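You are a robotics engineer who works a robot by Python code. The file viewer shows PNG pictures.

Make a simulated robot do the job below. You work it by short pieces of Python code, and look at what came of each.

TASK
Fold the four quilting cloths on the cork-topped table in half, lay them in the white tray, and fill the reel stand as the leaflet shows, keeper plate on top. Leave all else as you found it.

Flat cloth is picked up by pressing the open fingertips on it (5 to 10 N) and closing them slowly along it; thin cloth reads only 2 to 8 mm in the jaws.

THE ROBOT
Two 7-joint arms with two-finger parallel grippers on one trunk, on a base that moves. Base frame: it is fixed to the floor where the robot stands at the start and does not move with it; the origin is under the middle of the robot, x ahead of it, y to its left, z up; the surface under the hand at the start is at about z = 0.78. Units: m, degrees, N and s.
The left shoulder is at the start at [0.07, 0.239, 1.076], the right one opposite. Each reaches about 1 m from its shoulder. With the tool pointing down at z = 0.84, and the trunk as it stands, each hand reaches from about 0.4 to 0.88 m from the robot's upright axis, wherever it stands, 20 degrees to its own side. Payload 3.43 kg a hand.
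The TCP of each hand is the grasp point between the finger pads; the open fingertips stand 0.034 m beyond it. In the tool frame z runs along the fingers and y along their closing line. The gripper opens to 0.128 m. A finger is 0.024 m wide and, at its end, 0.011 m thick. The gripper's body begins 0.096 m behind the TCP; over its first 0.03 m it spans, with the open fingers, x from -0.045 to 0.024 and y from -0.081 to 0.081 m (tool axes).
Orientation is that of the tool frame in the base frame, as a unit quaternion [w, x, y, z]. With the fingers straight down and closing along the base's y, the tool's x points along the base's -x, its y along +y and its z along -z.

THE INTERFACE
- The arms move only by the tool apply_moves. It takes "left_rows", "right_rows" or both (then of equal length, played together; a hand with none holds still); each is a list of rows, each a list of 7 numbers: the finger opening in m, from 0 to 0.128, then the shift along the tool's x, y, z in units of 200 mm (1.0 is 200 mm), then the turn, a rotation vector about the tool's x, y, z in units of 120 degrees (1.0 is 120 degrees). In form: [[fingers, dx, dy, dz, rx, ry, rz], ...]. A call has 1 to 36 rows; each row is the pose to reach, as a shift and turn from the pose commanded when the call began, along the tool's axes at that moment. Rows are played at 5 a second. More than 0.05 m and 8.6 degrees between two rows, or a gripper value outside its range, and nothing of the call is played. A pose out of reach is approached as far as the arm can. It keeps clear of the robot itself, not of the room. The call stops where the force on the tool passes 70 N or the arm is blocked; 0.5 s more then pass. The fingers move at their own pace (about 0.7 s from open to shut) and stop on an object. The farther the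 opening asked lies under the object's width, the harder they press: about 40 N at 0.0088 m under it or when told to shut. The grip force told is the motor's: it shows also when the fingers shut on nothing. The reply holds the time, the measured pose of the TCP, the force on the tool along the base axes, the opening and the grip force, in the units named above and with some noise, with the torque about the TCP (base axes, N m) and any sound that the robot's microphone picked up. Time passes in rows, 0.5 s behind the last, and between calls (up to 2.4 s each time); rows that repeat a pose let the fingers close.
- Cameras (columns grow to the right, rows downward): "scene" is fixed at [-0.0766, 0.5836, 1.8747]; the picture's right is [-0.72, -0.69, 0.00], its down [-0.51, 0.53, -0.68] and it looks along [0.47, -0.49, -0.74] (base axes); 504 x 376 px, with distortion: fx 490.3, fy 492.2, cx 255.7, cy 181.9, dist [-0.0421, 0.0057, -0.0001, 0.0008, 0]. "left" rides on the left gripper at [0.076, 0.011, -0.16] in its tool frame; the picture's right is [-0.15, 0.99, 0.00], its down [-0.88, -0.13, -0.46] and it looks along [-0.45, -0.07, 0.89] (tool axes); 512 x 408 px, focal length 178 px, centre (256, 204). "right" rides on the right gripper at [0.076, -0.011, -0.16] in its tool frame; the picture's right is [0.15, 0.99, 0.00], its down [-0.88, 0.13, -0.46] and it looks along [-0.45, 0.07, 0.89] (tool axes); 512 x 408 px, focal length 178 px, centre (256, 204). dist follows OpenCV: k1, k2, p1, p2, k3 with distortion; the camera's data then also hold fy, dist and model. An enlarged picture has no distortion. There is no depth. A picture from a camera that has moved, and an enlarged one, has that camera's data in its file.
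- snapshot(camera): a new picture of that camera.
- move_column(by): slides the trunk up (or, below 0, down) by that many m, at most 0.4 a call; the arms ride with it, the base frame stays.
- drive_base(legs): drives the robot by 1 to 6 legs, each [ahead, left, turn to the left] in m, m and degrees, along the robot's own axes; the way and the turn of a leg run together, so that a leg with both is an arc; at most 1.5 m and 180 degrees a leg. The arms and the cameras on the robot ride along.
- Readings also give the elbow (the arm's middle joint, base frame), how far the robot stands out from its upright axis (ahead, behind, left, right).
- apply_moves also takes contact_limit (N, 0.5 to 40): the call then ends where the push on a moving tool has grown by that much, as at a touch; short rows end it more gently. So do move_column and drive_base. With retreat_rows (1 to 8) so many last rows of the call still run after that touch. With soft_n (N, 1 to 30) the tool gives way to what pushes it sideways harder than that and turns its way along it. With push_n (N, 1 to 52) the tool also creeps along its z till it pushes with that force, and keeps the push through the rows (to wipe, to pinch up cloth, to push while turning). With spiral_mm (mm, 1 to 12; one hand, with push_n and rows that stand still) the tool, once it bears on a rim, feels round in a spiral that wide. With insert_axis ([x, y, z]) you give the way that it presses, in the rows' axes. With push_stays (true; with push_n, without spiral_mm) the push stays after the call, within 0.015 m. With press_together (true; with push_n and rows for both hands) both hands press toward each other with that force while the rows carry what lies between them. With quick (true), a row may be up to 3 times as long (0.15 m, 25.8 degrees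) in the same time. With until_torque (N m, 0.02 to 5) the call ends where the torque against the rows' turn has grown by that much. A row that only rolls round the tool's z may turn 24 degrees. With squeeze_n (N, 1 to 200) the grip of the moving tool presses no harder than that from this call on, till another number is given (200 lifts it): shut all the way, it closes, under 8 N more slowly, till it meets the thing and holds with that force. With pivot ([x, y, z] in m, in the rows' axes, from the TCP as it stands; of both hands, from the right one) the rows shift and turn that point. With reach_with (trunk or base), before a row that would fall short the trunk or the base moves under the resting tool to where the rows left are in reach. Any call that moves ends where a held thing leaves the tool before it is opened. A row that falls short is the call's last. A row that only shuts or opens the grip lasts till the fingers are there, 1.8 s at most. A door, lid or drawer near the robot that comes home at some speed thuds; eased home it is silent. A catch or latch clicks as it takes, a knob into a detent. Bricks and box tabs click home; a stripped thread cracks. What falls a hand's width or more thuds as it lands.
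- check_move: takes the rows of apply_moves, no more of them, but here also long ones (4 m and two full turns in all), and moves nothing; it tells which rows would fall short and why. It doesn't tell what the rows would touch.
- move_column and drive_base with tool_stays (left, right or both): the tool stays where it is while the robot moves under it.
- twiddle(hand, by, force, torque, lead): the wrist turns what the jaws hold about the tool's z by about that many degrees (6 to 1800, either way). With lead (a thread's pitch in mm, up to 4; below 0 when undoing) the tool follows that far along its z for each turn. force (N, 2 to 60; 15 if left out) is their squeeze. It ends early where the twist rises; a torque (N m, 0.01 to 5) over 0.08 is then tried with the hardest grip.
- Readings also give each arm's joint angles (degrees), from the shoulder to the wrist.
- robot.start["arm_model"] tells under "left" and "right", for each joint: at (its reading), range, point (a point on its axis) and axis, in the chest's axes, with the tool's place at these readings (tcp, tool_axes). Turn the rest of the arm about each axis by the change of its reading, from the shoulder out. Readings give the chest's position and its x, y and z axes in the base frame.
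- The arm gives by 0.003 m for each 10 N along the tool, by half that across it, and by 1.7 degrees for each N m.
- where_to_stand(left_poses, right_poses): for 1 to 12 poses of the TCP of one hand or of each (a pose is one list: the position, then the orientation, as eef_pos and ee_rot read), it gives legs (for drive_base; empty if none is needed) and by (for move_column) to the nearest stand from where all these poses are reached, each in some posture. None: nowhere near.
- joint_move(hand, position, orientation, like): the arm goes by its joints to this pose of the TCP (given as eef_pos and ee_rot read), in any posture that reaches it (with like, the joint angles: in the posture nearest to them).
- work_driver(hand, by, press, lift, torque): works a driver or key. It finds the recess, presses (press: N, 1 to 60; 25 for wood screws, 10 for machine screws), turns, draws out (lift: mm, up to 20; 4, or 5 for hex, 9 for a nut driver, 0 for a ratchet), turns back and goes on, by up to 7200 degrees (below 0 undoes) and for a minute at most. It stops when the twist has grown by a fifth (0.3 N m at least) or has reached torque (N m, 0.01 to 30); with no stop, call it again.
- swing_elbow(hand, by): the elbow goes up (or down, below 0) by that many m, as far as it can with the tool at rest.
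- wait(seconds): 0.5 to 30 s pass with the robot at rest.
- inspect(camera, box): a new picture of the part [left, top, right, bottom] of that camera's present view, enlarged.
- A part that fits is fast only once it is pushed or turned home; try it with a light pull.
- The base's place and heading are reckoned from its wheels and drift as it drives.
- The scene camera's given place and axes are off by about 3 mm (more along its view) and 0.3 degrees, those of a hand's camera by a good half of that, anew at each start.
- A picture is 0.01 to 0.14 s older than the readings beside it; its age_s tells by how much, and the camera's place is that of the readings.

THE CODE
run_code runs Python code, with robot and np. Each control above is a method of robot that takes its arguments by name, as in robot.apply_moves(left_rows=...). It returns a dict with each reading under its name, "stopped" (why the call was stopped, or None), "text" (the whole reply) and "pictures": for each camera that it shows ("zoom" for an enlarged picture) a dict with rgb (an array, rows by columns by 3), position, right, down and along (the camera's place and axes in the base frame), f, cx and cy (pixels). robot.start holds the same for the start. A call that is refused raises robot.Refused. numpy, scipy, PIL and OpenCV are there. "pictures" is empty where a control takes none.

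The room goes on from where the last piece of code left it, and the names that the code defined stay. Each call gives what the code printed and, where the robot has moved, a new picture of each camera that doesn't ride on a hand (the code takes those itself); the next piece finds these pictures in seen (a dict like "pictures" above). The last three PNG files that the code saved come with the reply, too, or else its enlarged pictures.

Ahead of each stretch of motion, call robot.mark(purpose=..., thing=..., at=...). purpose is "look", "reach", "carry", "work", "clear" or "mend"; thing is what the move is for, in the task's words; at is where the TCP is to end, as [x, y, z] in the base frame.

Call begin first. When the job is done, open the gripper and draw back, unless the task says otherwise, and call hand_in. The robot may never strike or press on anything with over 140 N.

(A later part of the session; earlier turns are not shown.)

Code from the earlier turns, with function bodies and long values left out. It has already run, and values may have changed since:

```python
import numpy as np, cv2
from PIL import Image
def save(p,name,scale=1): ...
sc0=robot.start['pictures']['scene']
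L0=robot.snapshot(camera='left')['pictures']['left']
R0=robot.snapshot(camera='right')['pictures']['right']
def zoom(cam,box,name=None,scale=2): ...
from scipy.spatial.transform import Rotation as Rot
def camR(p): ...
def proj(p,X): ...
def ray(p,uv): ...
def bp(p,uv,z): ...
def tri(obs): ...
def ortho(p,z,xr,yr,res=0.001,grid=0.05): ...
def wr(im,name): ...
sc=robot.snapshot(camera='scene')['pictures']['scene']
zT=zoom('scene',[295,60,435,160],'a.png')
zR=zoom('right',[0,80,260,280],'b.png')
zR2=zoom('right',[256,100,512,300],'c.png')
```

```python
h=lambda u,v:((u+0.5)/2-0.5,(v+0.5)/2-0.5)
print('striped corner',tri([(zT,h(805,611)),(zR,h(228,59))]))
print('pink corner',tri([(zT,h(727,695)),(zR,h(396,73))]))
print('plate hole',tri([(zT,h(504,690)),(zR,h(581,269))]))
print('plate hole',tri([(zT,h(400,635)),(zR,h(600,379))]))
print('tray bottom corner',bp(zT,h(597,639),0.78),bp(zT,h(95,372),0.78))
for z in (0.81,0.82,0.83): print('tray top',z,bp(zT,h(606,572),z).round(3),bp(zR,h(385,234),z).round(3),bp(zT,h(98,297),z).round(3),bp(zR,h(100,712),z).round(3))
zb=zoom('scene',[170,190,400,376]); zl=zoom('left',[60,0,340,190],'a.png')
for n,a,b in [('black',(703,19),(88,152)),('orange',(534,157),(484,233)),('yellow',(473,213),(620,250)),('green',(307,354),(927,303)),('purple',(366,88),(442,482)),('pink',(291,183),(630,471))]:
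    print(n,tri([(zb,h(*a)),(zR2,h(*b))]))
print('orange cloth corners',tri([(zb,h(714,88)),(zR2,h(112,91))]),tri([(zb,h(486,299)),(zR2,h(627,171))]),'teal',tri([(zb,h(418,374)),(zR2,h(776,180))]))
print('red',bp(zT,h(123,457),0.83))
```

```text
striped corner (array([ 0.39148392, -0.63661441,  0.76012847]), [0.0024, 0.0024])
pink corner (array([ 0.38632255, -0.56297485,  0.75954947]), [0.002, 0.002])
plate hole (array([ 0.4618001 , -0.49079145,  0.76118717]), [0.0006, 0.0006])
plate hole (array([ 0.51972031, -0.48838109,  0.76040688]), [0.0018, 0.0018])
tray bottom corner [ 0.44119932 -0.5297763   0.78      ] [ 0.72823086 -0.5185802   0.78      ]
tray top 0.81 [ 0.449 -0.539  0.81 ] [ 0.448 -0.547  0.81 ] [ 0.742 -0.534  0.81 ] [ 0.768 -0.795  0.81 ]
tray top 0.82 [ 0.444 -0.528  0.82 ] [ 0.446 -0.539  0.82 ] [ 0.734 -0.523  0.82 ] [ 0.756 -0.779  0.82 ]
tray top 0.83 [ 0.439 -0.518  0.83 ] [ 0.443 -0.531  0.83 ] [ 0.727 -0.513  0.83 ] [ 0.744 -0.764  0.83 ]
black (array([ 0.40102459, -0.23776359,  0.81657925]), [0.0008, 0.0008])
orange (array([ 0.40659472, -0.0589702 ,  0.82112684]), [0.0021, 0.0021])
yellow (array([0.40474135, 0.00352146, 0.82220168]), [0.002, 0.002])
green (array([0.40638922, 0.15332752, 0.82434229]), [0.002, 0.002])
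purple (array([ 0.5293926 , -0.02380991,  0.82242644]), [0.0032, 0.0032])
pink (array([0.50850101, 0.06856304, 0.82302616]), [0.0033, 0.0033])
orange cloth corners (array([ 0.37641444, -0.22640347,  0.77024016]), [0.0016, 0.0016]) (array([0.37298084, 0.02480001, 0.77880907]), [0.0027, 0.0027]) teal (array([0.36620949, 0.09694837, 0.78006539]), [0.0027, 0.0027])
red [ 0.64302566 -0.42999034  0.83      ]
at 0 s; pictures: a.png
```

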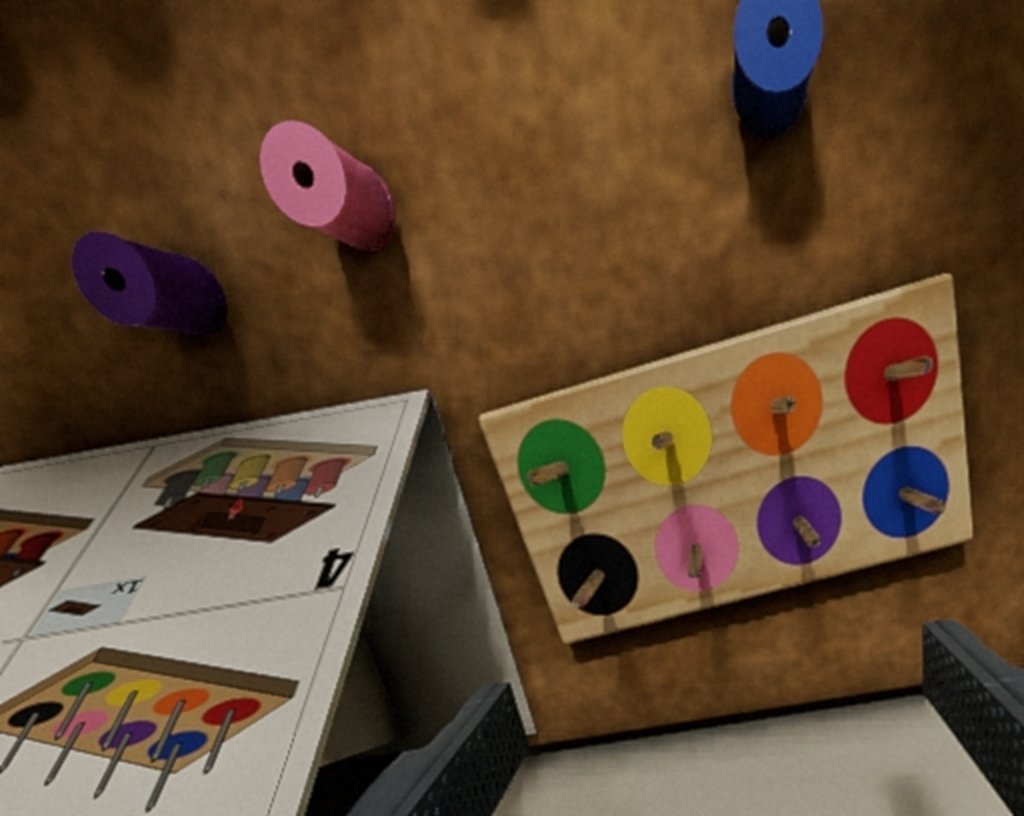

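```python
from scipy.optimize import least_squares
AM=robot.start['arm_model']
def fk(hand,q):
    m=AM[hand]; R=np.eye(3); t=np.zeros(3); pts=[]
    for i in range(7):
        p=np.array(m['point'][i]); a=np.array(m['axis'][i]); a=a/np.linalg.norm(a)
        pts.append(R@p+t)
        Ri=Rot.from_rotvec(a*np.radians(q[i]-m['at'][i])).as_matrix()
        t=R@(p-Ri@p)+t; R=R@Ri
    return R@np.array(m['tcp'])+t, R@np.array(m['tool_axes']).T, np.array(pts)
def Rz(d): return Rot.from_euler('z',d,degrees=True).as_matrix()
def Ry(d): return Rot.from_euler('y',d,degrees=True).as_matrix()
def Rx(d): return Rot.from_euler('x',d,degrees=True).as_matrix()
RD=np.diag([-1.,1,-1])
def down(yaw): return Rz(yaw)@RD
def q2R(q): return Rot.from_quat([q[1],q[2],q[3],q[0]]).as_matrix()
def R2q(R):
    q=Rot.from_matrix(R).as_quat(); return [float(q[3]),float(q[0]),float(q[1]),float(q[2])]
def ikfam(hand,P,R,stand,q0=None):
    # stand: x,y,heading,chest z ; family over joint 3
    C=np.array([stand[0],stand[1],stand[3]]); H=Rz(stand[2])
    p=H.T@(np.array(P)-C); Rt=H.T@R; m=AM[hand]; rg=np.array(m['range']); out=[]
    q=np.array(m['at'] if q0 is None else q0,float).clip(rg[:,0]+.1,rg[:,1]-.1)
    for j3 in range(-100,21,10):
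        def f(x):
            a,b,_=fk(hand,x); return np.r_[(a-p)*100,Rot.from_matrix(b@Rt.T).as_rotvec()*20,(x[2]-j3)*0.1]
        s=least_squares(f,q,bounds=(rg[:,0],rg[:,1]),max_nfev=40)
        if s.cost<0.01:
            q=s.x.copy(); e=H@fk(hand,q)[2][3]+C; out.append((q.round(0),e.round(2)))
    return out
def show(hand,P,R,stand):
    print(hand,np.round(P,2),stand)
    for q,e in ikfam(hand,P,R,stand)[::2]: print('   ',q.astype(int).tolist(),e)
import time; t=time.time()
Rg=down(-90); Rt=Ry(-30)@Rg; print(Rt[:,2])
for st in [(-0.12,-0.45,-20,1.33)]:
    show('right',[0.265,-0.84,0.814],Rg,st); show('left',[0.265,-0.65,0.814],Rg,st)
    show('right',[0.265,-0.84,1.0],Rg,st); show('left',[0.265,-0.65,1.0],Rg,st)
    show('right',[0.68,-0.79,0.95],Rt,st); show('left',[0.68,-0.6,0.95],Rt,st)
    show('right',[0.55,-0.79,0.83],Rt,st); show('left',[0.55,-0.6,0.83],Rt,st)
    show('right',[0.265,-0.52,0.814],Rg,st); show('left',[0.265,-0.33,0.814],Rg,st)
print(time.time()-t)
```

```text
[ 0.5        0.        -0.8660254]
right [ 0.26 -0.84  0.81] (-0.12, -0.45, -20, 1.33)
    [64, 44, -100, 107, -118, 70, -41] [ 0.04 -1.06  1.18]
    [50, 44, -80, 107, -123, 81, -47] [ 0.   -1.04  1.12]
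    [36, 41, -60, 107, -129, 91, -55] [-0.03 -1.01  1.06]
    [24, 32, -40, 107, -139, 103, -66] [-0.05 -0.96  1.  ]
    [15, 18, -20, 107, -156, 114, -84] [-0.06 -0.86  0.94]
left [ 0.26 -0.65  0.81] (-0.12, -0.45, -20, 1.33)
    [60, 9, -100, 100, 58, -82, 26] [ 0.38 -0.34  1.11]
    [44, 9, -80, 100, 46, -98, 14] [ 0.32 -0.32  1.03]
    [29, 3, -60, 100, 28, -110, -3] [ 0.23 -0.33  0.96]
    [8, -18, -29, 100, -13, -115, -43] [ 0.05 -0.41  0.94]
right [ 0.26 -0.84  1.  ] (-0.12, -0.45, -20, 1.33)
    [85, 49, -100, 121, -100, 80, -37] [ 0.04 -1.09  1.3 ]
    [70, 49, -80, 121, -104, 92, -39] [ 0.03 -1.08  1.23]
    [55, 45, -60, 121, -109, 105, -43] [ 0.02 -1.06  1.16]
left [ 0.26 -0.65  1.  ] (-0.12, -0.45, -20, 1.33)
    [85, 9, -100, 114, 81, -82, 36] [ 0.44 -0.36  1.29]
    [66, 9, -80, 114, 70, -105, 30] [ 0.4  -0.35  1.16]
right [ 0.68 -0.79  0.95] (-0.12, -0.45, -20, 1.33)
    [79, 8, -100, 46, -103, 47, -64] [ 0.25 -0.87  1.25]
    [72, 8, -80, 46, -119, 55, -68] [ 0.24 -0.86  1.2 ]
    [65, 5, -60, 46, -134, 62, -74] [ 0.23 -0.84  1.17]
    [60, 1, -40, 46, -149, 68, -82] [ 0.23 -0.81  1.14]
left [ 0.68 -0.6   0.95] (-0.12, -0.45, -20, 1.33)
    [79, 17, -100, 70, 54, -69, -6] [ 0.44 -0.3   1.25]
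    [69, 17, -80, 70, 41, -78, -15] [ 0.43 -0.29  1.19]
    [59, 14, -60, 70, 27, -85, -25] [ 0.4  -0.31  1.13]
    [51, 7, -40, 70, 11, -89, -38] [ 0.36 -0.34  1.08]
    [45, -3, -20, 70, -7, -90, -52] [ 0.32 -0.39  1.05]
    [43, -15, 0, 70, -24, -86, -67] [ 0.27 -0.45  1.05]
right [ 0.55 -0.79  0.83] (-0.12, -0.45, -20, 1.33)
    [68, 22, -100, 74, -131, 46, -39] [ 0.17 -0.95  1.17]
    [57, 22, -80, 74, -138, 55, -50] [ 0.14 -0.94  1.11]
    [47, 19, -60, 74, -146, 63, -62] [ 0.12 -0.91  1.06]
    [38, 12, -40, 74, -156, 69, -75] [ 0.1  -0.85  1.01]
left [ 0.55 -0.6   0.83] (-0.12, -0.45, -20, 1.33)
    [66, 18, -100, 84, 37, -75, 11] [ 0.41 -0.28  1.15]
    [53, 18, -80, 84, 26, -83, -2] [ 0.38 -0.27  1.09]
    [41, 13, -60, 84, 13, -88, -16] [ 0.32 -0.28  1.02]
    [31, 5, -40, 84, -2, -89, -33] [ 0.26 -0.32  0.98]
    [24, -8, -20, 84, -18, -86, -51] [ 0.19 -0.38  0.96]
    [21, -23, 0, 84, -33, -78, -68] [ 0.13 -0.46  0.97]
right [ 0.26 -0.52  0.81] (-0.12, -0.45, -20, 1.33)
    [57, 8, -100, 105, -125, 86, -9] [ 0.19 -0.85  1.09]
    [40, 8, -80, 105, -138, 101, -23] [ 0.11 -0.82  1.01]
    [23, 2, -60, 105, -157, 114, -43] [ 0.04 -0.75  0.94]
left [ 0.26 -0.33  0.81] (-0.12, -0.45, -20, 1.33)
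    [50, 54, -100, 132, 43, -77, 16] [ 0.33 -0.01  1.15]
    [34, 54, -80, 132, 42, -85, 8] [0.29 0.   1.1 ]
    [18, 50, -60, 132, 40, -94, -2] [0.23 0.01 1.05]
    [4, 42, -40, 132, 35, -103, -15] [ 0.16 -0.01  1.  ]
    [-7, 26, -20, 132, 24, -114, -35] [ 0.07 -0.08  0.94]
2.130817174911499
at 0 s; pictures: none, as the robot has not moved
```

```python
def rodr(a,t):
    K=np.array([[0,-a[2],a[1]],[a[2],0,-a[0]],[-a[1],a[0],0]]); return np.eye(3)+np.sin(t)*K+(1-np.cos(t))*K@K
MD={k:dict(p=np.array(m['point']),a=np.array(m['axis'])/np.linalg.norm(m['axis'],axis=1)[:,None],at=np.array(m['at']),tcp=np.array(m['tcp']),T=np.array(m['tool_axes']).T,rg=np.array(m['range'])) for k,m in AM.items()}
def fkj(hand,q):
    m=MD[hand]; R=np.eye(3); t=np.zeros(3); P=np.zeros((7,3));A=np.zeros((7,3))
    for i in range(7):
        p=m['p'][i]; P[i]=R@p+t; A[i]=R@m['a'][i]
        Ri=rodr(m['a'][i],np.radians(q[i]-m['at'][i])); t=R@(p-Ri@p)+t; R=R@Ri
    x=R@m['tcp']+t
    J=np.vstack([np.cross(A,x-P).T,A.T])
    return x,R@m['T'],P,J
def ik3(hand,P,R,stand,j3,q0=None):
    C=np.array([stand[0],stand[1],stand[3]]); H=Rz(stand[2]); p=H.T@(np.array(P)-C); Rt=H.T@R
    q=np.array(q0 if q0 is not None else ([55,20,j3,80,50,-90,10] if hand=='left' else [55,20,j3,80,-120,90,-40]),float); q[2]=j3
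    idx=[0,1,3,4,5,6]
    for it in range(25):
        x,Rr,Pp,J=fkj(hand,q); E=Rt@Rr.T
        e=np.r_[p-x,cv2.Rodrigues(E)[0].ravel()]
        if np.abs(e).max()<1e-3: break
        Jj=J[:,idx]; d=Jj.T@np.linalg.solve(Jj@Jj.T+1e-4*np.eye(6),e); d*=min(1,0.5/np.abs(d).max()); q[idx]+=np.degrees(d); q[3]=max(q[3],3)
    else: return None
    rg=MD[hand]['rg']
    return q,H@Pp[3]+C,float(np.minimum(q-rg[:,0],rg[:,1]-q).min())
def fam(hand,P,R,stand):
    o=[];q=None
    for j3 in (-90,-75,-60,-45,-30):
        s=ik3(hand,P,R,stand,j3,q)
        if s is None: continue
        q=s[0]
        if s[2]>2: o.append(s)
    return o
def evalstand(st,poses):
    w=0;mg=99
    for hand,P,R in poses:
        f=fam(hand,P,R,st)
        if not f: return None
        mg=min(mg,max(s[2] for s in f))
        if hand=='right': w=min(w,min(s[1][1] for s in f))
    return round(w,3),round(mg)
import itertools
P4=[('left',[0.265,-0.65,0.814],Rg),('right',[0.265,-0.84,0.814],Rg)]
PT=[('left',[0.68,-0.6,0.95],Rt),('right',[0.68,-0.79,0.95],Rt),('left',[0.55,-0.6,0.83],Rt),('right',[0.55,-0.79,0.83],Rt)]
for nm,PP,xs in (('c4',P4,(-0.4,-0.3,-0.2,-0.1)),('tray',PT,(-0.2,-0.1,0))):
    res=[]
    for st in itertools.product(xs,(-0.45,-0.35,-0.25,-0.15),(-15,-30,-45),(1.2,)):
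        e=evalstand(st,PP)
        if e: res.append((e,st))
    res.sort(reverse=True); print(nm)
    for r_ in res[:14]: print(r_)
```

```text
c4
((np.float64(-0.751), 24), (-0.1, -0.15, -45, 1.2))
((np.float64(-0.757), 3), (-0.2, -0.15, -30, 1.2))
((np.float64(-0.782), 14), (-0.3, -0.35, -45, 1.2))
((np.float64(-0.784), 22), (-0.3, -0.25, -30, 1.2))
((np.float64(-0.796), 30), (-0.2, -0.25, -45, 1.2))
((np.float64(-0.801), 3), (-0.1, -0.15, -30, 1.2))
((np.float64(-0.833), 17), (-0.4, -0.45, -30, 1.2))
((np.float64(-0.855), 27), (-0.1, -0.25, -45, 1.2))
((np.float64(-0.856), 6), (-0.4, -0.35, -15, 1.2))
((np.float64(-0.862), 22), (-0.2, -0.25, -30, 1.2))
((np.float64(-0.883), 14), (-0.3, -0.45, -45, 1.2))
((np.float64(-0.885), 31), (-0.3, -0.35, -30, 1.2))
((np.float64(-0.894), 29), (-0.2, -0.35, -45, 1.2))
((np.float64(-0.899), 18), (-0.1, -0.25, -30, 1.2))
tray
((np.float64(-0.776), 13), (0, -0.15, -30, 1.2))
((np.float64(-0.816), 13), (0, -0.25, -45, 1.2))
((np.float64(-0.87), 17), (0, -0.25, -30, 1.2))
((np.float64(-0.898), 23), (-0.1, -0.35, -30, 1.2))
((np.float64(-0.901), 10), (0, -0.35, -45, 1.2))
((np.float64(-0.902), 9), (0, -0.25, -15, 1.2))
((np.float64(-0.943), 21), (-0.1, -0.35, -15, 1.2))
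((np.float64(-0.944), 14), (-0.2, -0.45, -15, 1.2))
((np.float64(-0.951), 12), (0, -0.35, -30, 1.2))
((np.float64(-0.964), 21), (-0.1, -0.45, -30, 1.2))
((np.float64(-0.969), 9), (0, -0.45, -45, 1.2))
((np.float64(-0.984), 16), (0, -0.35, -15, 1.2))
((np.float64(-1.007), 25), (-0.1, -0.45, -15, 1.2))
((np.float64(-1.016), 10), (0, -0.45, -30, 1.2))
at 0 s; pictures: none, as the robot has not moved
```

```python
from scipy.spatial.transform import Slerp
S=dict(robot.start)   # latest readings
def upd(r):
    for k,v in r.items():
        if k not in('pictures',): S[k]=v
    return r
def pose(hand): return np.array(S[hand+'_eef_pos'],float), q2R(S[hand+'_ee_rot'])
def torow(hand,P,R,g,base=None):
    p0,R0_=base if base is not None else pose(hand)
    return [float(np.clip(g,0,0.128))]+(R0_.T@(np.array(P)-p0)/0.2).tolist()+(np.degrees(Rot.from_matrix(R0_.T@R).as_rotvec())/120).tolist()
def dense(hand,wps,blend=0.04,g0=None,base=None):
    # wps: list of (P,R,g); None keeps the last. Returns dense samples with rounded corners
    p0,R0_=base if base is not None else pose(hand); g=S[hand+'_gripper_width'] if g0 is None else g0
    K=[(p0,R0_,g)]
    for P,R,gg in wps:
        K.append((K[-1][0] if P is None else np.array(P,float),K[-1][1] if R is None else R,K[-1][2] if gg is None else gg))
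    return K
def sample(Ks,speed=0.04,rs=7.5,blend=0.05,slow_end=True,nmin=1):
    # Ks: dict hand->key list (same count). common timing.
    hands=list(Ks); n=len(Ks[hands[0]])
    L=np.array([max(max(np.linalg.norm(Ks[k][i+1][0]-Ks[k][i][0])/speed,np.degrees(Rot.from_matrix(Ks[k][i][1].T@Ks[k][i+1][1]).magnitude())/rs,1e-3) for k in hands) for i in range(n-1)])
    T=np.r_[0,np.cumsum(L)]; tot=T[-1]
    b=np.array([0]+[min(blend/speed,0.5*L[i-1],0.5*L[i]) for i in range(1,n-1)]+[0])
    def lin(K,t):
        i=min(np.searchsorted(T,t,side='right')-1,n-2); s=(t-T[i])/L[i]
        rv=Rot.from_matrix(K[i][1].T@K[i+1][1]).as_rotvec()
        return K[i][0]+(K[i+1][0]-K[i][0])*s,K[i][1]@Rot.from_rotvec(rv*s).as_matrix(),K[i][2]+(K[i+1][2]-K[i][2])*s
    def at(K,t):
        P,R,g=lin(K,t)
        for i in range(1,n-1):
            if abs(t-T[i])<b[i]:
                s=(t-T[i]+b[i])/(2*b[i]); A=lin(K,T[i]-b[i])[0];C=lin(K,T[i]+b[i])[0]
                P=(1-s)**2*A+2*s*(1-s)*K[i][0]+s*s*C
        return P,R,g
    N=max(int(np.ceil(tot+(1.2 if slow_end else 0.5))),nmin)
    w=np.ones(N)
    if N>2:
        w[0]=0.5
        if slow_end: w[-1]=0.4; w[-2]=min(w[-2],0.8)
    while tot/w.sum()>1.12: w=np.insert(w,len(w)//2,1.0)
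    ts=np.cumsum(w)/w.sum()*tot
    return {k:[at(Ks[k],min(t,tot)) for t in ts] for k in hands}
G={'left':0.128,'right':0.128}
def rows_for(speed=0.04,rs=7.5,blend=0.05,slow_end=True,nmin=1,hold=0,**hw):
    Ks={k:dense(k,w,g0=G[k]) for k,w in hw.items()}
    sm=sample(Ks,speed,rs,blend,slow_end,nmin)
    return {k+'_rows':[torow(k,*s) for s in sm[k]+[sm[k][-1]]*hold] for k in sm}
def brief(r=None):
    for k in('left','right'):
        print(k,np.round(S[k+'_eef_pos'],4).tolist(),'F',S[k+'_wrist_force'],'w',S[k+'_gripper_width'],'gf',S[k+'_gripper_force'],'elb',S[k+'_elbow'],'q',np.round(S[k+'_joint angles']).astype(int).tolist())
    print('base',S['robot x, y, heading'],'chest',S['chest position'],'out',S['stands out'],'t',S['clock'],'stopped',S['stopped'])
def play(rw,**kw):
    r=upd(robot.apply_moves(**rw,**kw))
    for k in('left','right'):
        if k+'_rows' in rw: G[k]=rw[k+'_rows'][-1][0]
    ex=[l for l in r['text'].split('\n') if not any(l.startswith(s) for s in('clock','left_','right_','trunk travel','robot x','stands out','chest '))]
    if ex: print('>>',' | '.join(ex))
    return r
def snap(c): return robot.snapshot(camera=c)['pictures'][c]
for nm,Rl,Rr in (('both+y',down(-90),down(-90)),('out',down(-90),down(89))):
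  for sep in (0.19,0.17):
    rw=rows_for(left=[([0.475,sep/2,0.80],Rl,0.05),([0.475,sep/2,0.62],None,None)],right=[([0.475,-sep/2,0.80],Rr,0.05),([0.475,-sep/2,0.62],None,None)])
    print(nm,sep,len(rw['left_rows']),robot.check_move(**rw)['text'])
```

```text
both+y 0.19 18 every row is in reach
both+y 0.17 18 every row is in reach
out 0.19 18 right hand would fall short: row 13, 14 (row 13: joint 7 at its end (1 is at the shoulder); short by 0.022 m and 4.0 degrees; another posture of the arm reaches the last pose; with reach_with the robot looks for a place from which the rows are in reach)
out 0.17 18 right hand would fall short: row 13, 14 (row 13: joint 7 at its end (1 is at the shoulder); short by 0.009 m and 2.0 degrees; another posture of the arm reaches the last pose; with reach_with the robot looks for a place from which the rows are in reach)
at 0 s; pictures: scene
```

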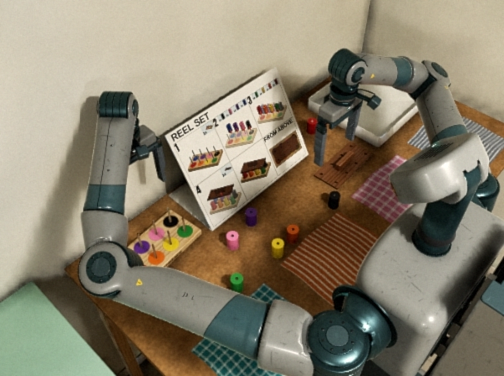

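```python
robot.mark(purpose='reach',thing='orange striped quilting cloth',at=[0.255,-0.005,0.93])
r=upd(robot.drive_base(legs=[[-0.22,-0.09,0]])); print(r['text'][-300:]); brief()
if not r['stopped']:
    r=upd(robot.move_column(by=0.19,tool_stays='both')); brief()
    rw=rows_for(left=[([0.255,-0.005,0.93],Rg,0.045)],right=[([0.255,-0.195,0.93],Rg,0.045)])
    c=robot.check_move(**rw)['text']; print(c)
    if c.startswith('every'):
        play(rw); brief()
        L=snap('left');R=snap('right'); save(L,'a.png',2); save(R,'b.png',2)
```

```text
, -100.5]
right_elbow: [0.145, -0.649, 1.067]
trunk travel left (down, up): [-0.556, 0.384]
robot x, y, heading: [-0.2119, -0.0913, -0.0]
stands out: [0.75, 0.3, 0.5, 0.64]
chest position: [-0.2089, -0.0921, 1.0753]
chest axes: [[1.0, 0.0007, -0.0047], [-0.0007, 1.0, 0.0004], [0.0047, -0.0004, 1.0]]
left [0.4807, 0.1118, 0.9936] F [0.0, -0.2, 0.1] w 0.1279 gf 0.0 elb [0.249, 0.32, 1.091] q [90, 28, -64, 78, 84, -115, 49]
right [0.2347, -0.3597, 0.9805] F [-1.5, -0.1, -0.6] w 0.1279 gf 0.0 elb [0.145, -0.649, 1.067] q [85, 52, -56, 128, -73, 115, -100]
base [-0.2119, -0.0913, -0.0] chest [-0.2089, -0.0921, 1.0753] out [0.75, 0.3, 0.5, 0.64] t 2.4 stopped None
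left [0.4806, 0.1117, 0.9933] F [0.6, 0.3, -0.3] w 0.1279 gf 0.1 elb [0.231, 0.338, 1.176] q [75, 30, -69, 82, 75, -101, 48]
right [0.2342, -0.3595, 0.9803] F [-0.4, 0.1, -0.8] w 0.1279 gf 0.0 elb [0.102, -0.666, 1.157] q [63, 55, -65, 132, -100, 101, -107]
base [-0.2118, -0.0912, -0.0] chest [-0.2086, -0.0922, 1.2652] out [0.75, 0.3, 0.51, 0.65] t 5.8 stopped None
every row is in reach
>> left joints allow a turn about the tool's z of: [170.0, -170.0] | right joints allow a turn about the tool's z of: [180.0, -170.0]
left [0.2541, -0.0046, 0.9315] F [-0.1, 8.5, -2.1] w 0.0451 gf 0.0 elb [0.22, 0.33, 1.126] q [68, 29, -80, 122, 73, -99, 0]
right [0.2538, -0.1948, 0.9311] F [-1.2, -1.4, -0.4] w 0.0451 gf 0.0 elb [0.21, -0.527, 1.121] q [67, 32, -78, 124, -107, 100, -2]
base [-0.2118, -0.0912, -0.0] chest [-0.2087, -0.0916, 1.2653] out [0.53, 0.3, 0.49, 0.51] t 10.2 stopped None
at 10 s; pictures: scene, a.png, b.png
```

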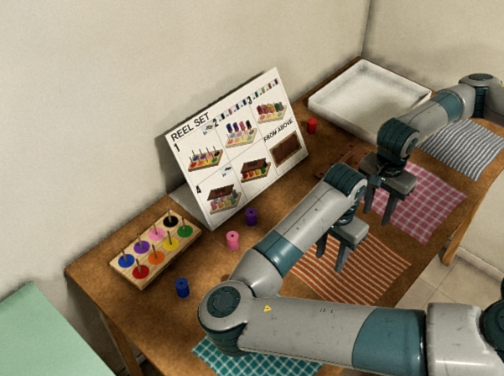

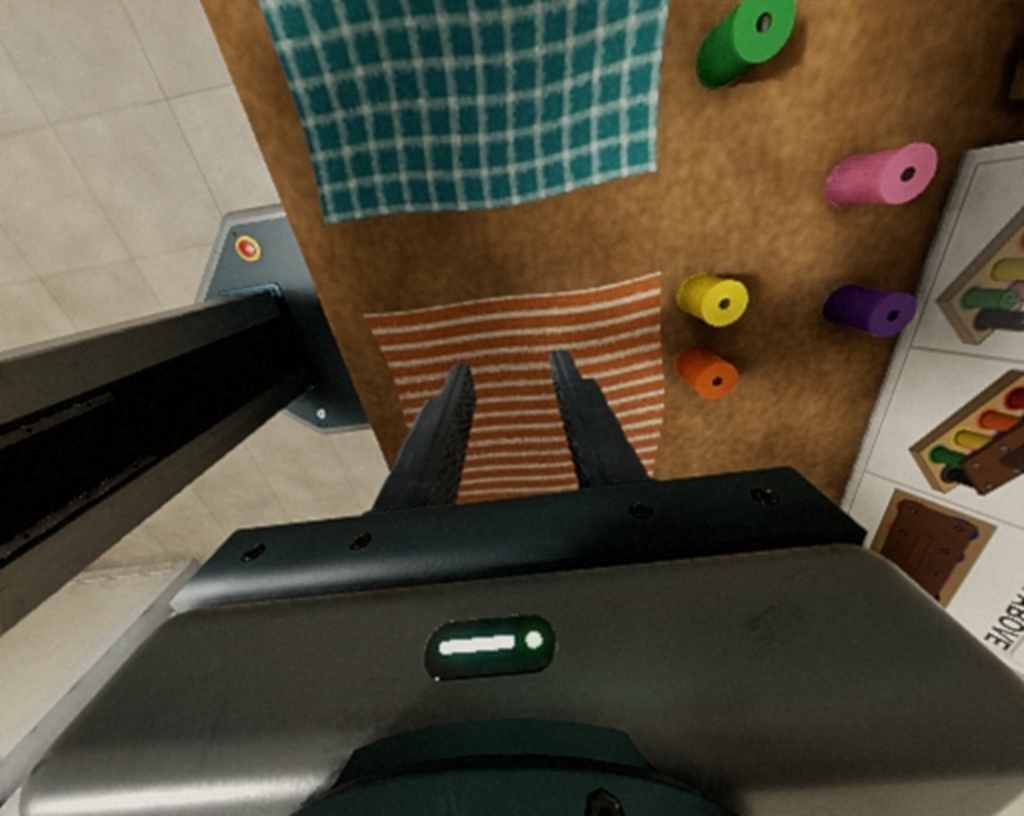

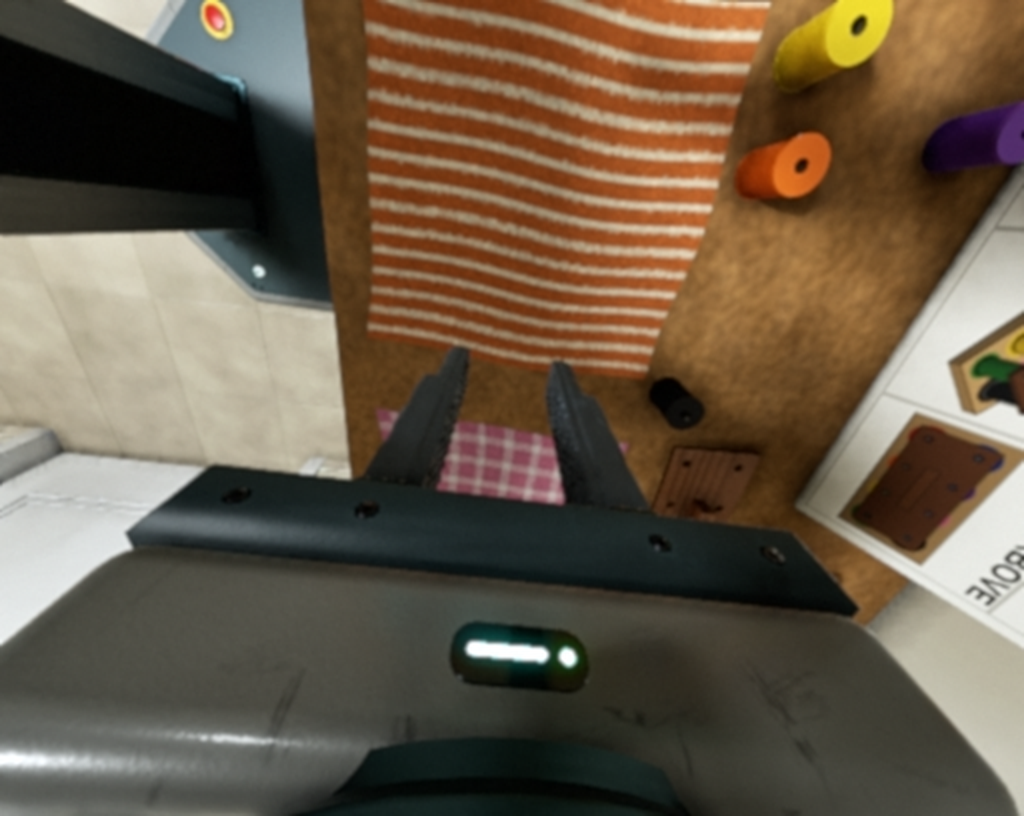

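```python
sc1=seen['scene']
r=robot.snapshot(camera='scene'); print(r['text'])
zoom('scene',[280,130,440,290],'c.png')
zT=zoom('scene',[295,45,465,160],'b.png')
a=ortho(L,0.78,(0.05,0.55),(-0.35,0.35),0.001); b=ortho(R,0.78,(0.05,0.55),(-0.45,0.05),0.001)
wr(np.hstack([a,b]),'a.png')
print('yellow/orange top',tri([(L,h(725,303)),(R,h(859,26))]),tri([(L,h(718,381)),(R,h(802,166))]))
for p,uv in((L,(364,314)),(L,(660,271)),(R,(367,336)),(R,(647,378)),(L,(325,223)),(L,(656,171))): print(bp(p,h(*uv),0.78).round(4))
```

```text
taken
yellow/orange top (array([0.40865635, 0.00132799, 0.83021069]), [0.0008, 0.0008]) (array([ 0.4113753 , -0.06041458,  0.82902812]), [0.0008, 0.0008])
[0.1282 0.0229 0.78  ]
[0.3794 0.0218 0.78  ]
[ 0.1272 -0.2238  0.78  ]
[ 0.3855 -0.2254  0.78  ]
[0.1214 0.0942 0.78  ]
[0.3735 0.0919 0.78  ]
at 10 s; pictures: c.png, b.png, a.png
```

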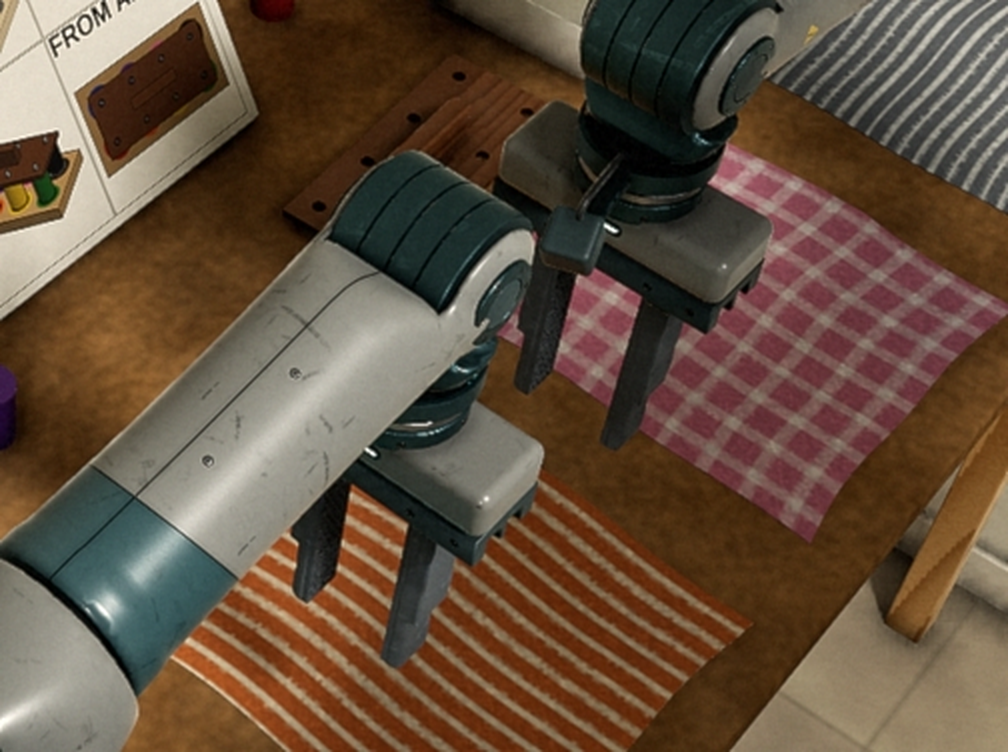

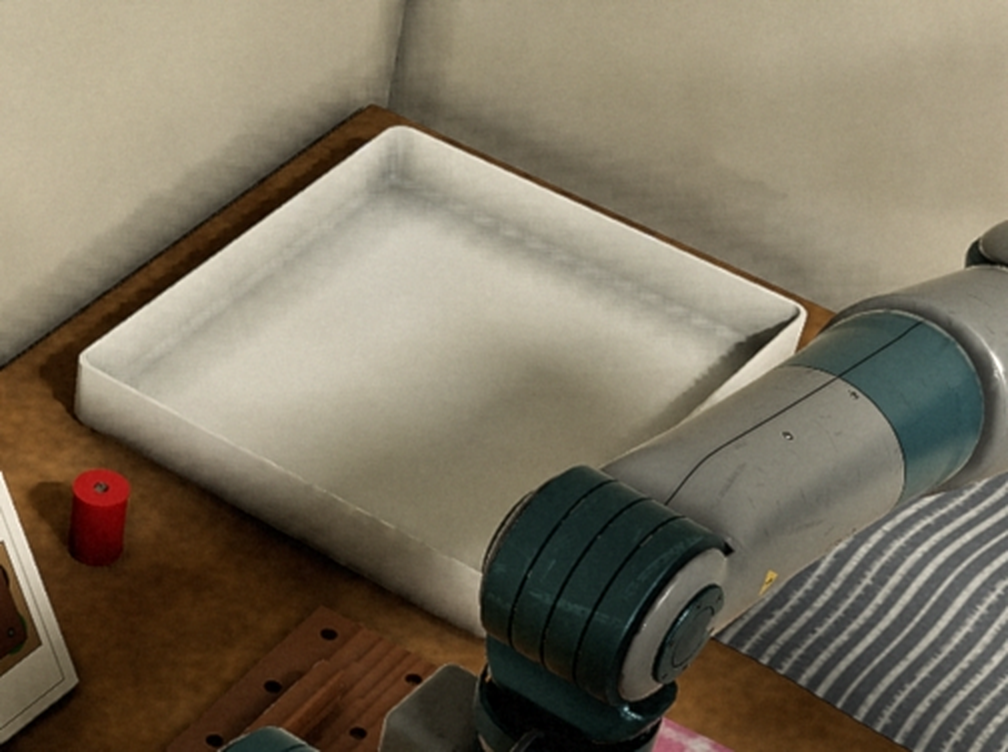

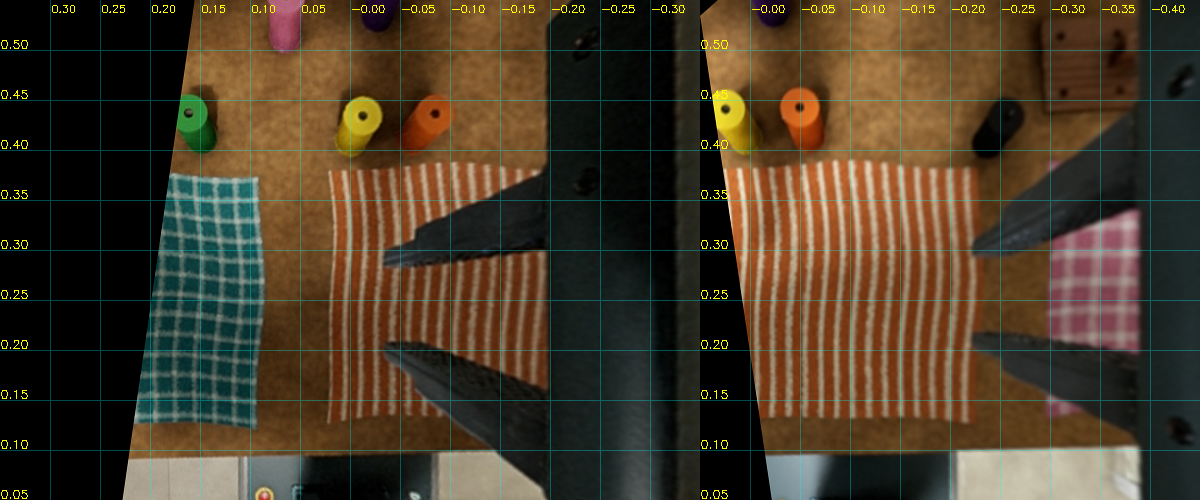

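```python
for z in (0.82,0.825): print([bp(zT,h(*uv),z).round(3).tolist() for uv in ((78,358),(400,122),(812,312))])
robot.mark(purpose='reach',thing='orange striped quilting cloth',at=[0.254,-0.006,0.815])
play(rows_for(speed=0.035,left=[([0.254,-0.006,0.821],Rg,0.045)],right=[([0.256,-0.196,0.821],Rg,0.045)])); brief()
if abs(S['left_wrist_force'][1])<4 and not S['stopped']:
    robot.mark(purpose='work',thing='orange striped quilting cloth',at=[0.254,-0.006,0.815])
    rows=[[0.045,0,0,0,0,0,0]]*6
    play(dict(left_rows=rows,right_rows=rows),push_n=7); brief()
```

```text
[[0.734, -0.521, 0.82], [0.742, -0.856, 0.82], [0.445, -0.861, 0.82]]
[[0.731, -0.516, 0.825], [0.738, -0.849, 0.825], [0.443, -0.854, 0.825]]
>> left joints allow a turn about the tool's z of: [180.0, -190.0] | right joints allow a turn about the tool's z of: [190.0, -190.0]
left [0.2534, -0.0063, 0.8209] F [-0.4, 7.4, -1.4] w 0.0451 gf 0.1 elb [0.193, 0.327, 1.069] q [59, 29, -86, 116, 60, -91, -5]
right [0.257, -0.1962, 0.8211] F [-2.4, -0.7, 1.2] w 0.0451 gf 0.0 elb [0.182, -0.527, 1.066] q [58, 32, -84, 116, -120, 92, -7]
base [-0.2118, -0.0912, -0.0] chest [-0.2089, -0.0916, 1.2653] out [0.54, 0.3, 0.48, 0.5] t 11.9 stopped None
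at 12 s; pictures: scene
```

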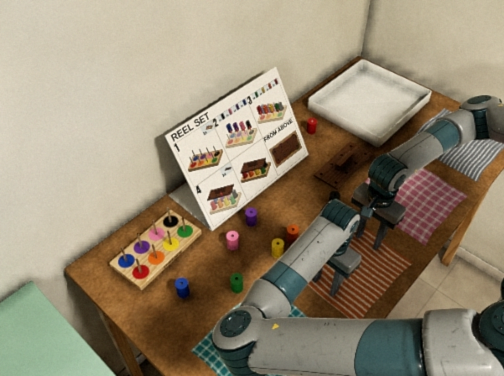

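```python
print(S['left_torque'],S['right_torque'],S['left_ee_rot'],S['right_ee_rot'])
zoom('scene',[290,170,420,310],'c.png')
L=snap('left');R=snap('right'); save(L,'a.png',2); save(R,'b.png',2)
```

```text
[-1.36, -0.04, -0.03] [0.1, -0.52, 0.01] [0.002, 0.709, 0.705, 0.002] [0.002, 0.706, 0.708, 0.002]
at 12 s; pictures: c.png, a.png, b.png
```

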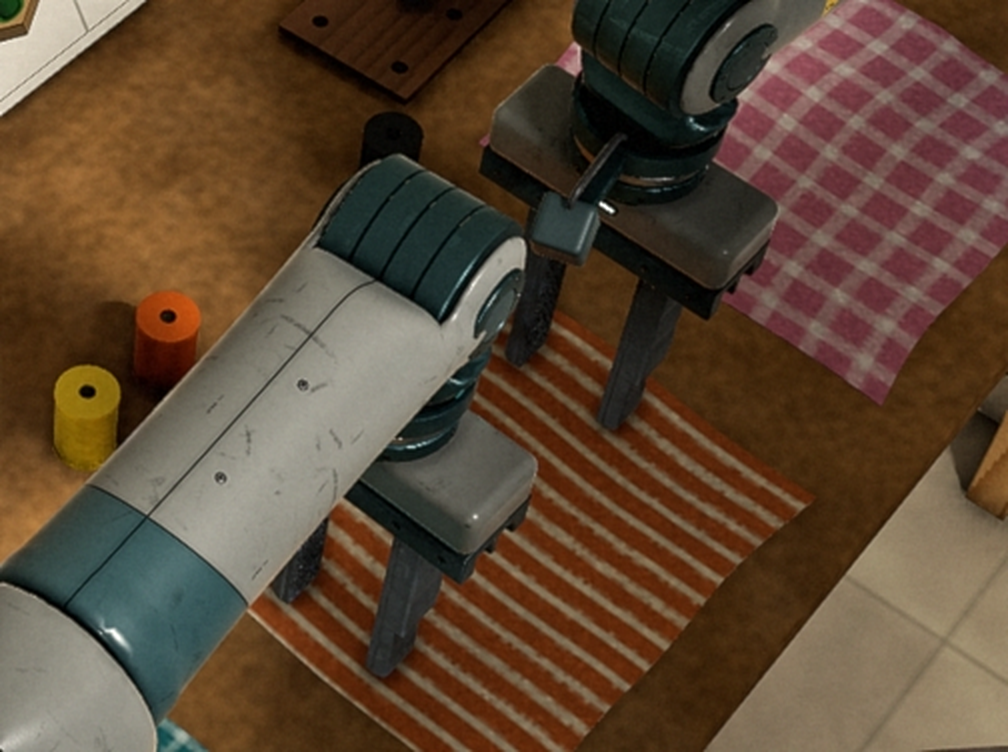

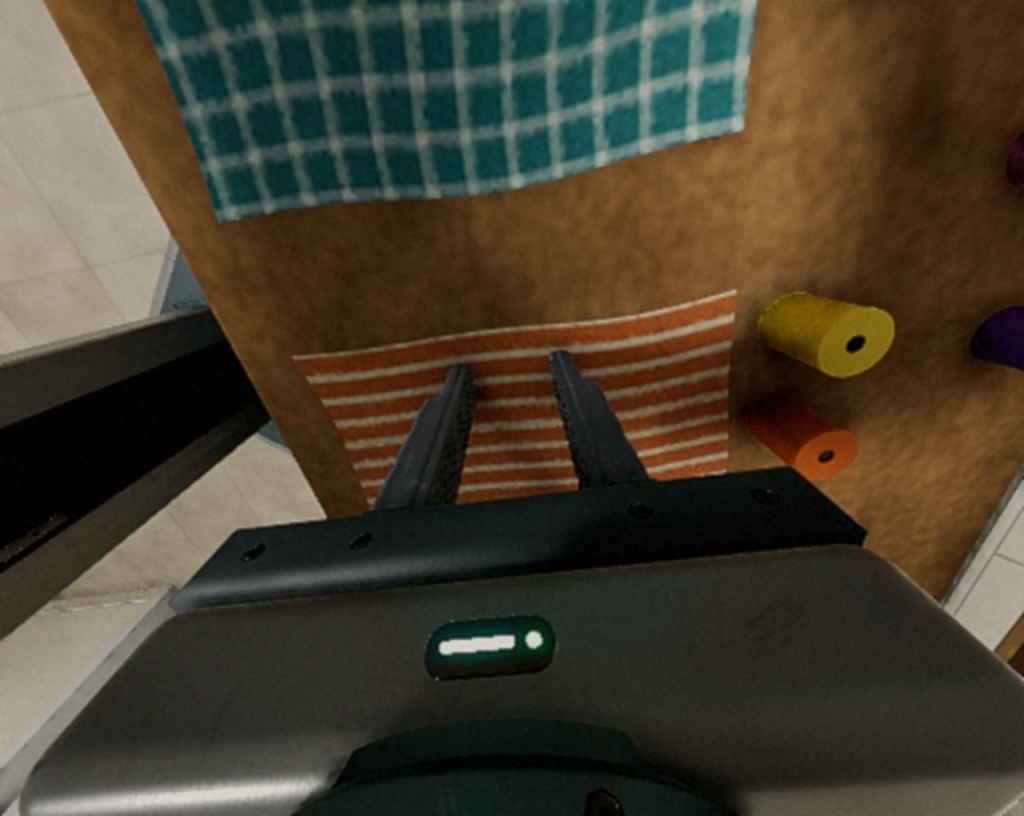

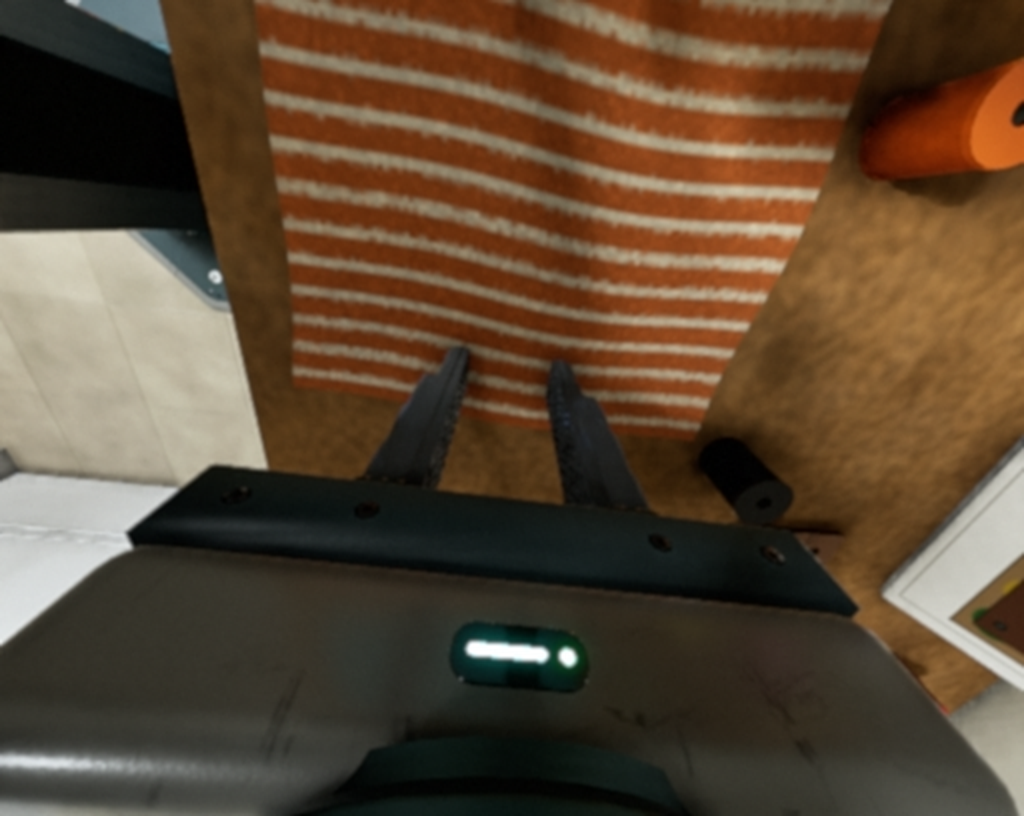

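```python
robot.mark(purpose='work',thing='orange striped quilting cloth',at=[0.254,-0.006,0.815])
gs=[0.045]*6+list(np.arange(0.040,0.004,-0.005))+[0,0,0]
rows=[[float(g),0,0,0,0,0,0] for g in gs]
play(dict(left_rows=rows,right_rows=rows),push_n=7); brief()
zoom('scene',[290,190,420,320],'c.png')
L=snap('left');R=snap('right'); save(L,'a.png',2); save(R,'b.png',2)
```

```text
>> left joints allow a turn about the tool's z of: [180.0, -200.0] | right joints allow a turn about the tool's z of: [200.0, -190.0]
left [0.2543, -0.0066, 0.8154] F [1.4, 6.9, 7.8] w 0.0019 gf 39.8 elb [0.191, 0.327, 1.065] q [59, 29, -86, 115, 60, -90, -5]
right [0.2566, -0.1956, 0.8162] F [-3.5, -0.5, 6.8] w 0.0019 gf 39.8 elb [0.181, -0.526, 1.063] q [58, 31, -84, 116, -120, 91, -7]
base [-0.2118, -0.0912, -0.0] chest [-0.21, -0.0917, 1.2654] out [0.54, 0.3, 0.48, 0.5] t 15.6 stopped None
at 16 s; pictures: scene, c.png, a.png, b.png
```

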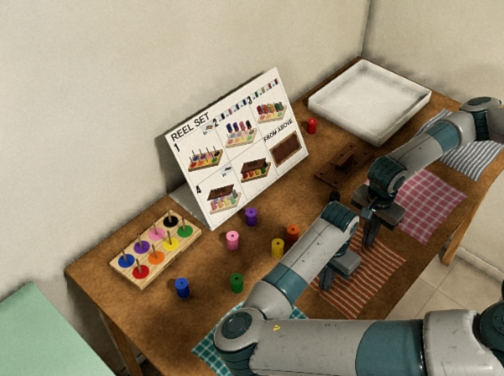

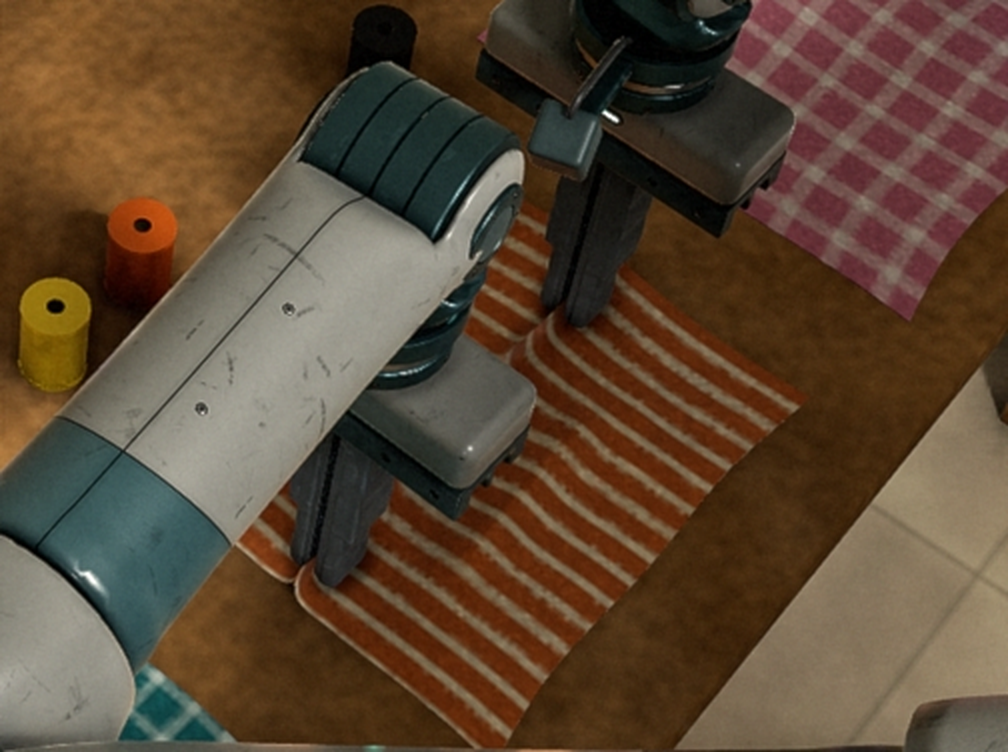

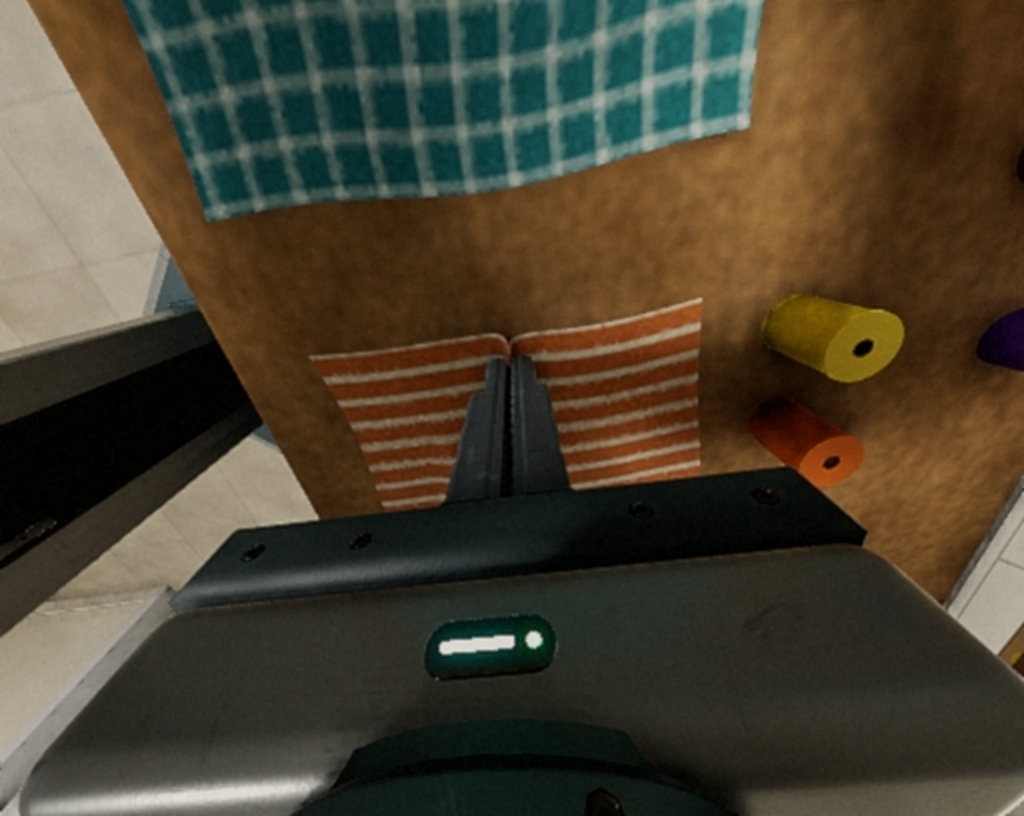

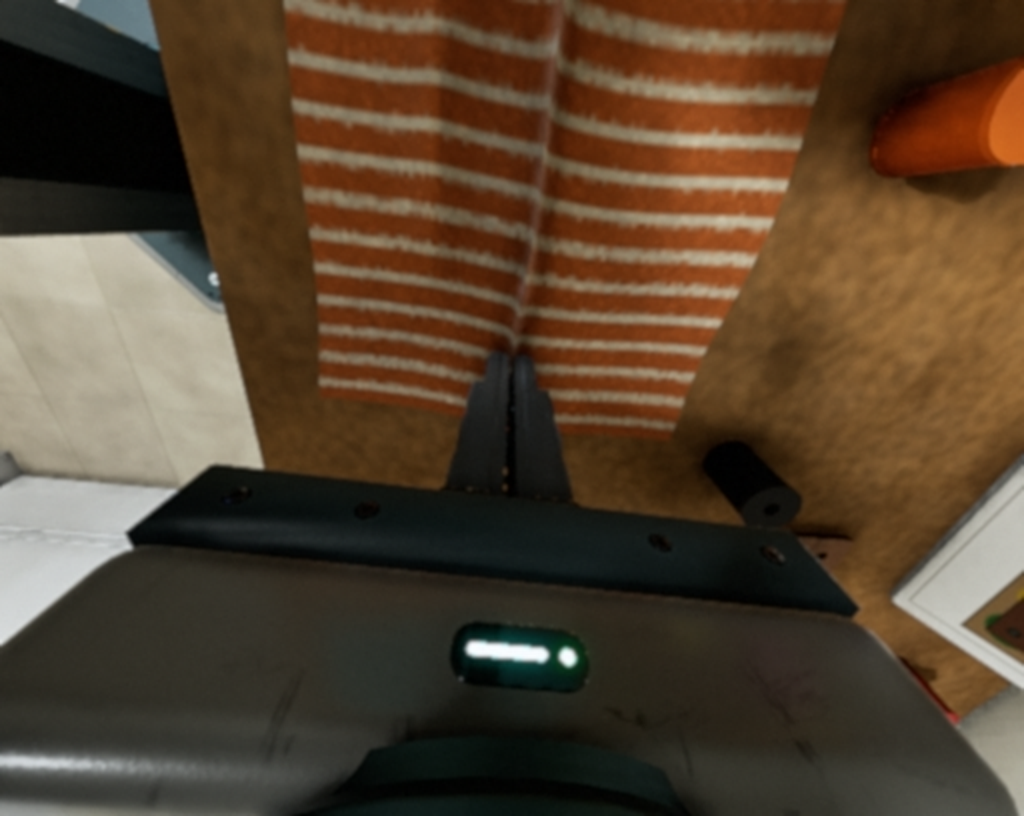

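```python
robot.mark(purpose='work',thing='orange striped quilting cloth',at=[0.254,-0.006,0.99])
play(rows_for(speed=0.025,left=[([0.255,-0.0066,0.99],Rg,0)],right=[([0.255,-0.1956,0.99],Rg,0)])); brief()
zoom('scene',[290,150,430,310],'c.png')
L=snap('left');R=snap('right'); save(L,'a.png',2); save(R,'b.png',2)
```

```text
>> left joints allow a turn about the tool's z of: [170.0, -170.0] | right joints allow a turn about the tool's z of: [170.0, -170.0]
left [0.2558, -0.0066, 0.9869] F [-0.3, 7.8, -2.2] w 0.0019 gf 39.9 elb [0.236, 0.327, 1.175] q [76, 29, -80, 124, 81, -100, 3]
right [0.2546, -0.1958, 0.9878] F [-1.9, -1.0, 0.2] w 0.0019 gf 40.3 elb [0.227, -0.53, 1.178] q [76, 32, -80, 126, -99, 99, 2]
base [-0.2118, -0.0912, -0.0] chest [-0.2085, -0.0917, 1.2657] out [0.54, 0.3, 0.49, 0.51] t 18.1 stopped None
at 19 s; pictures: scene, c.png, a.png, b.png
```

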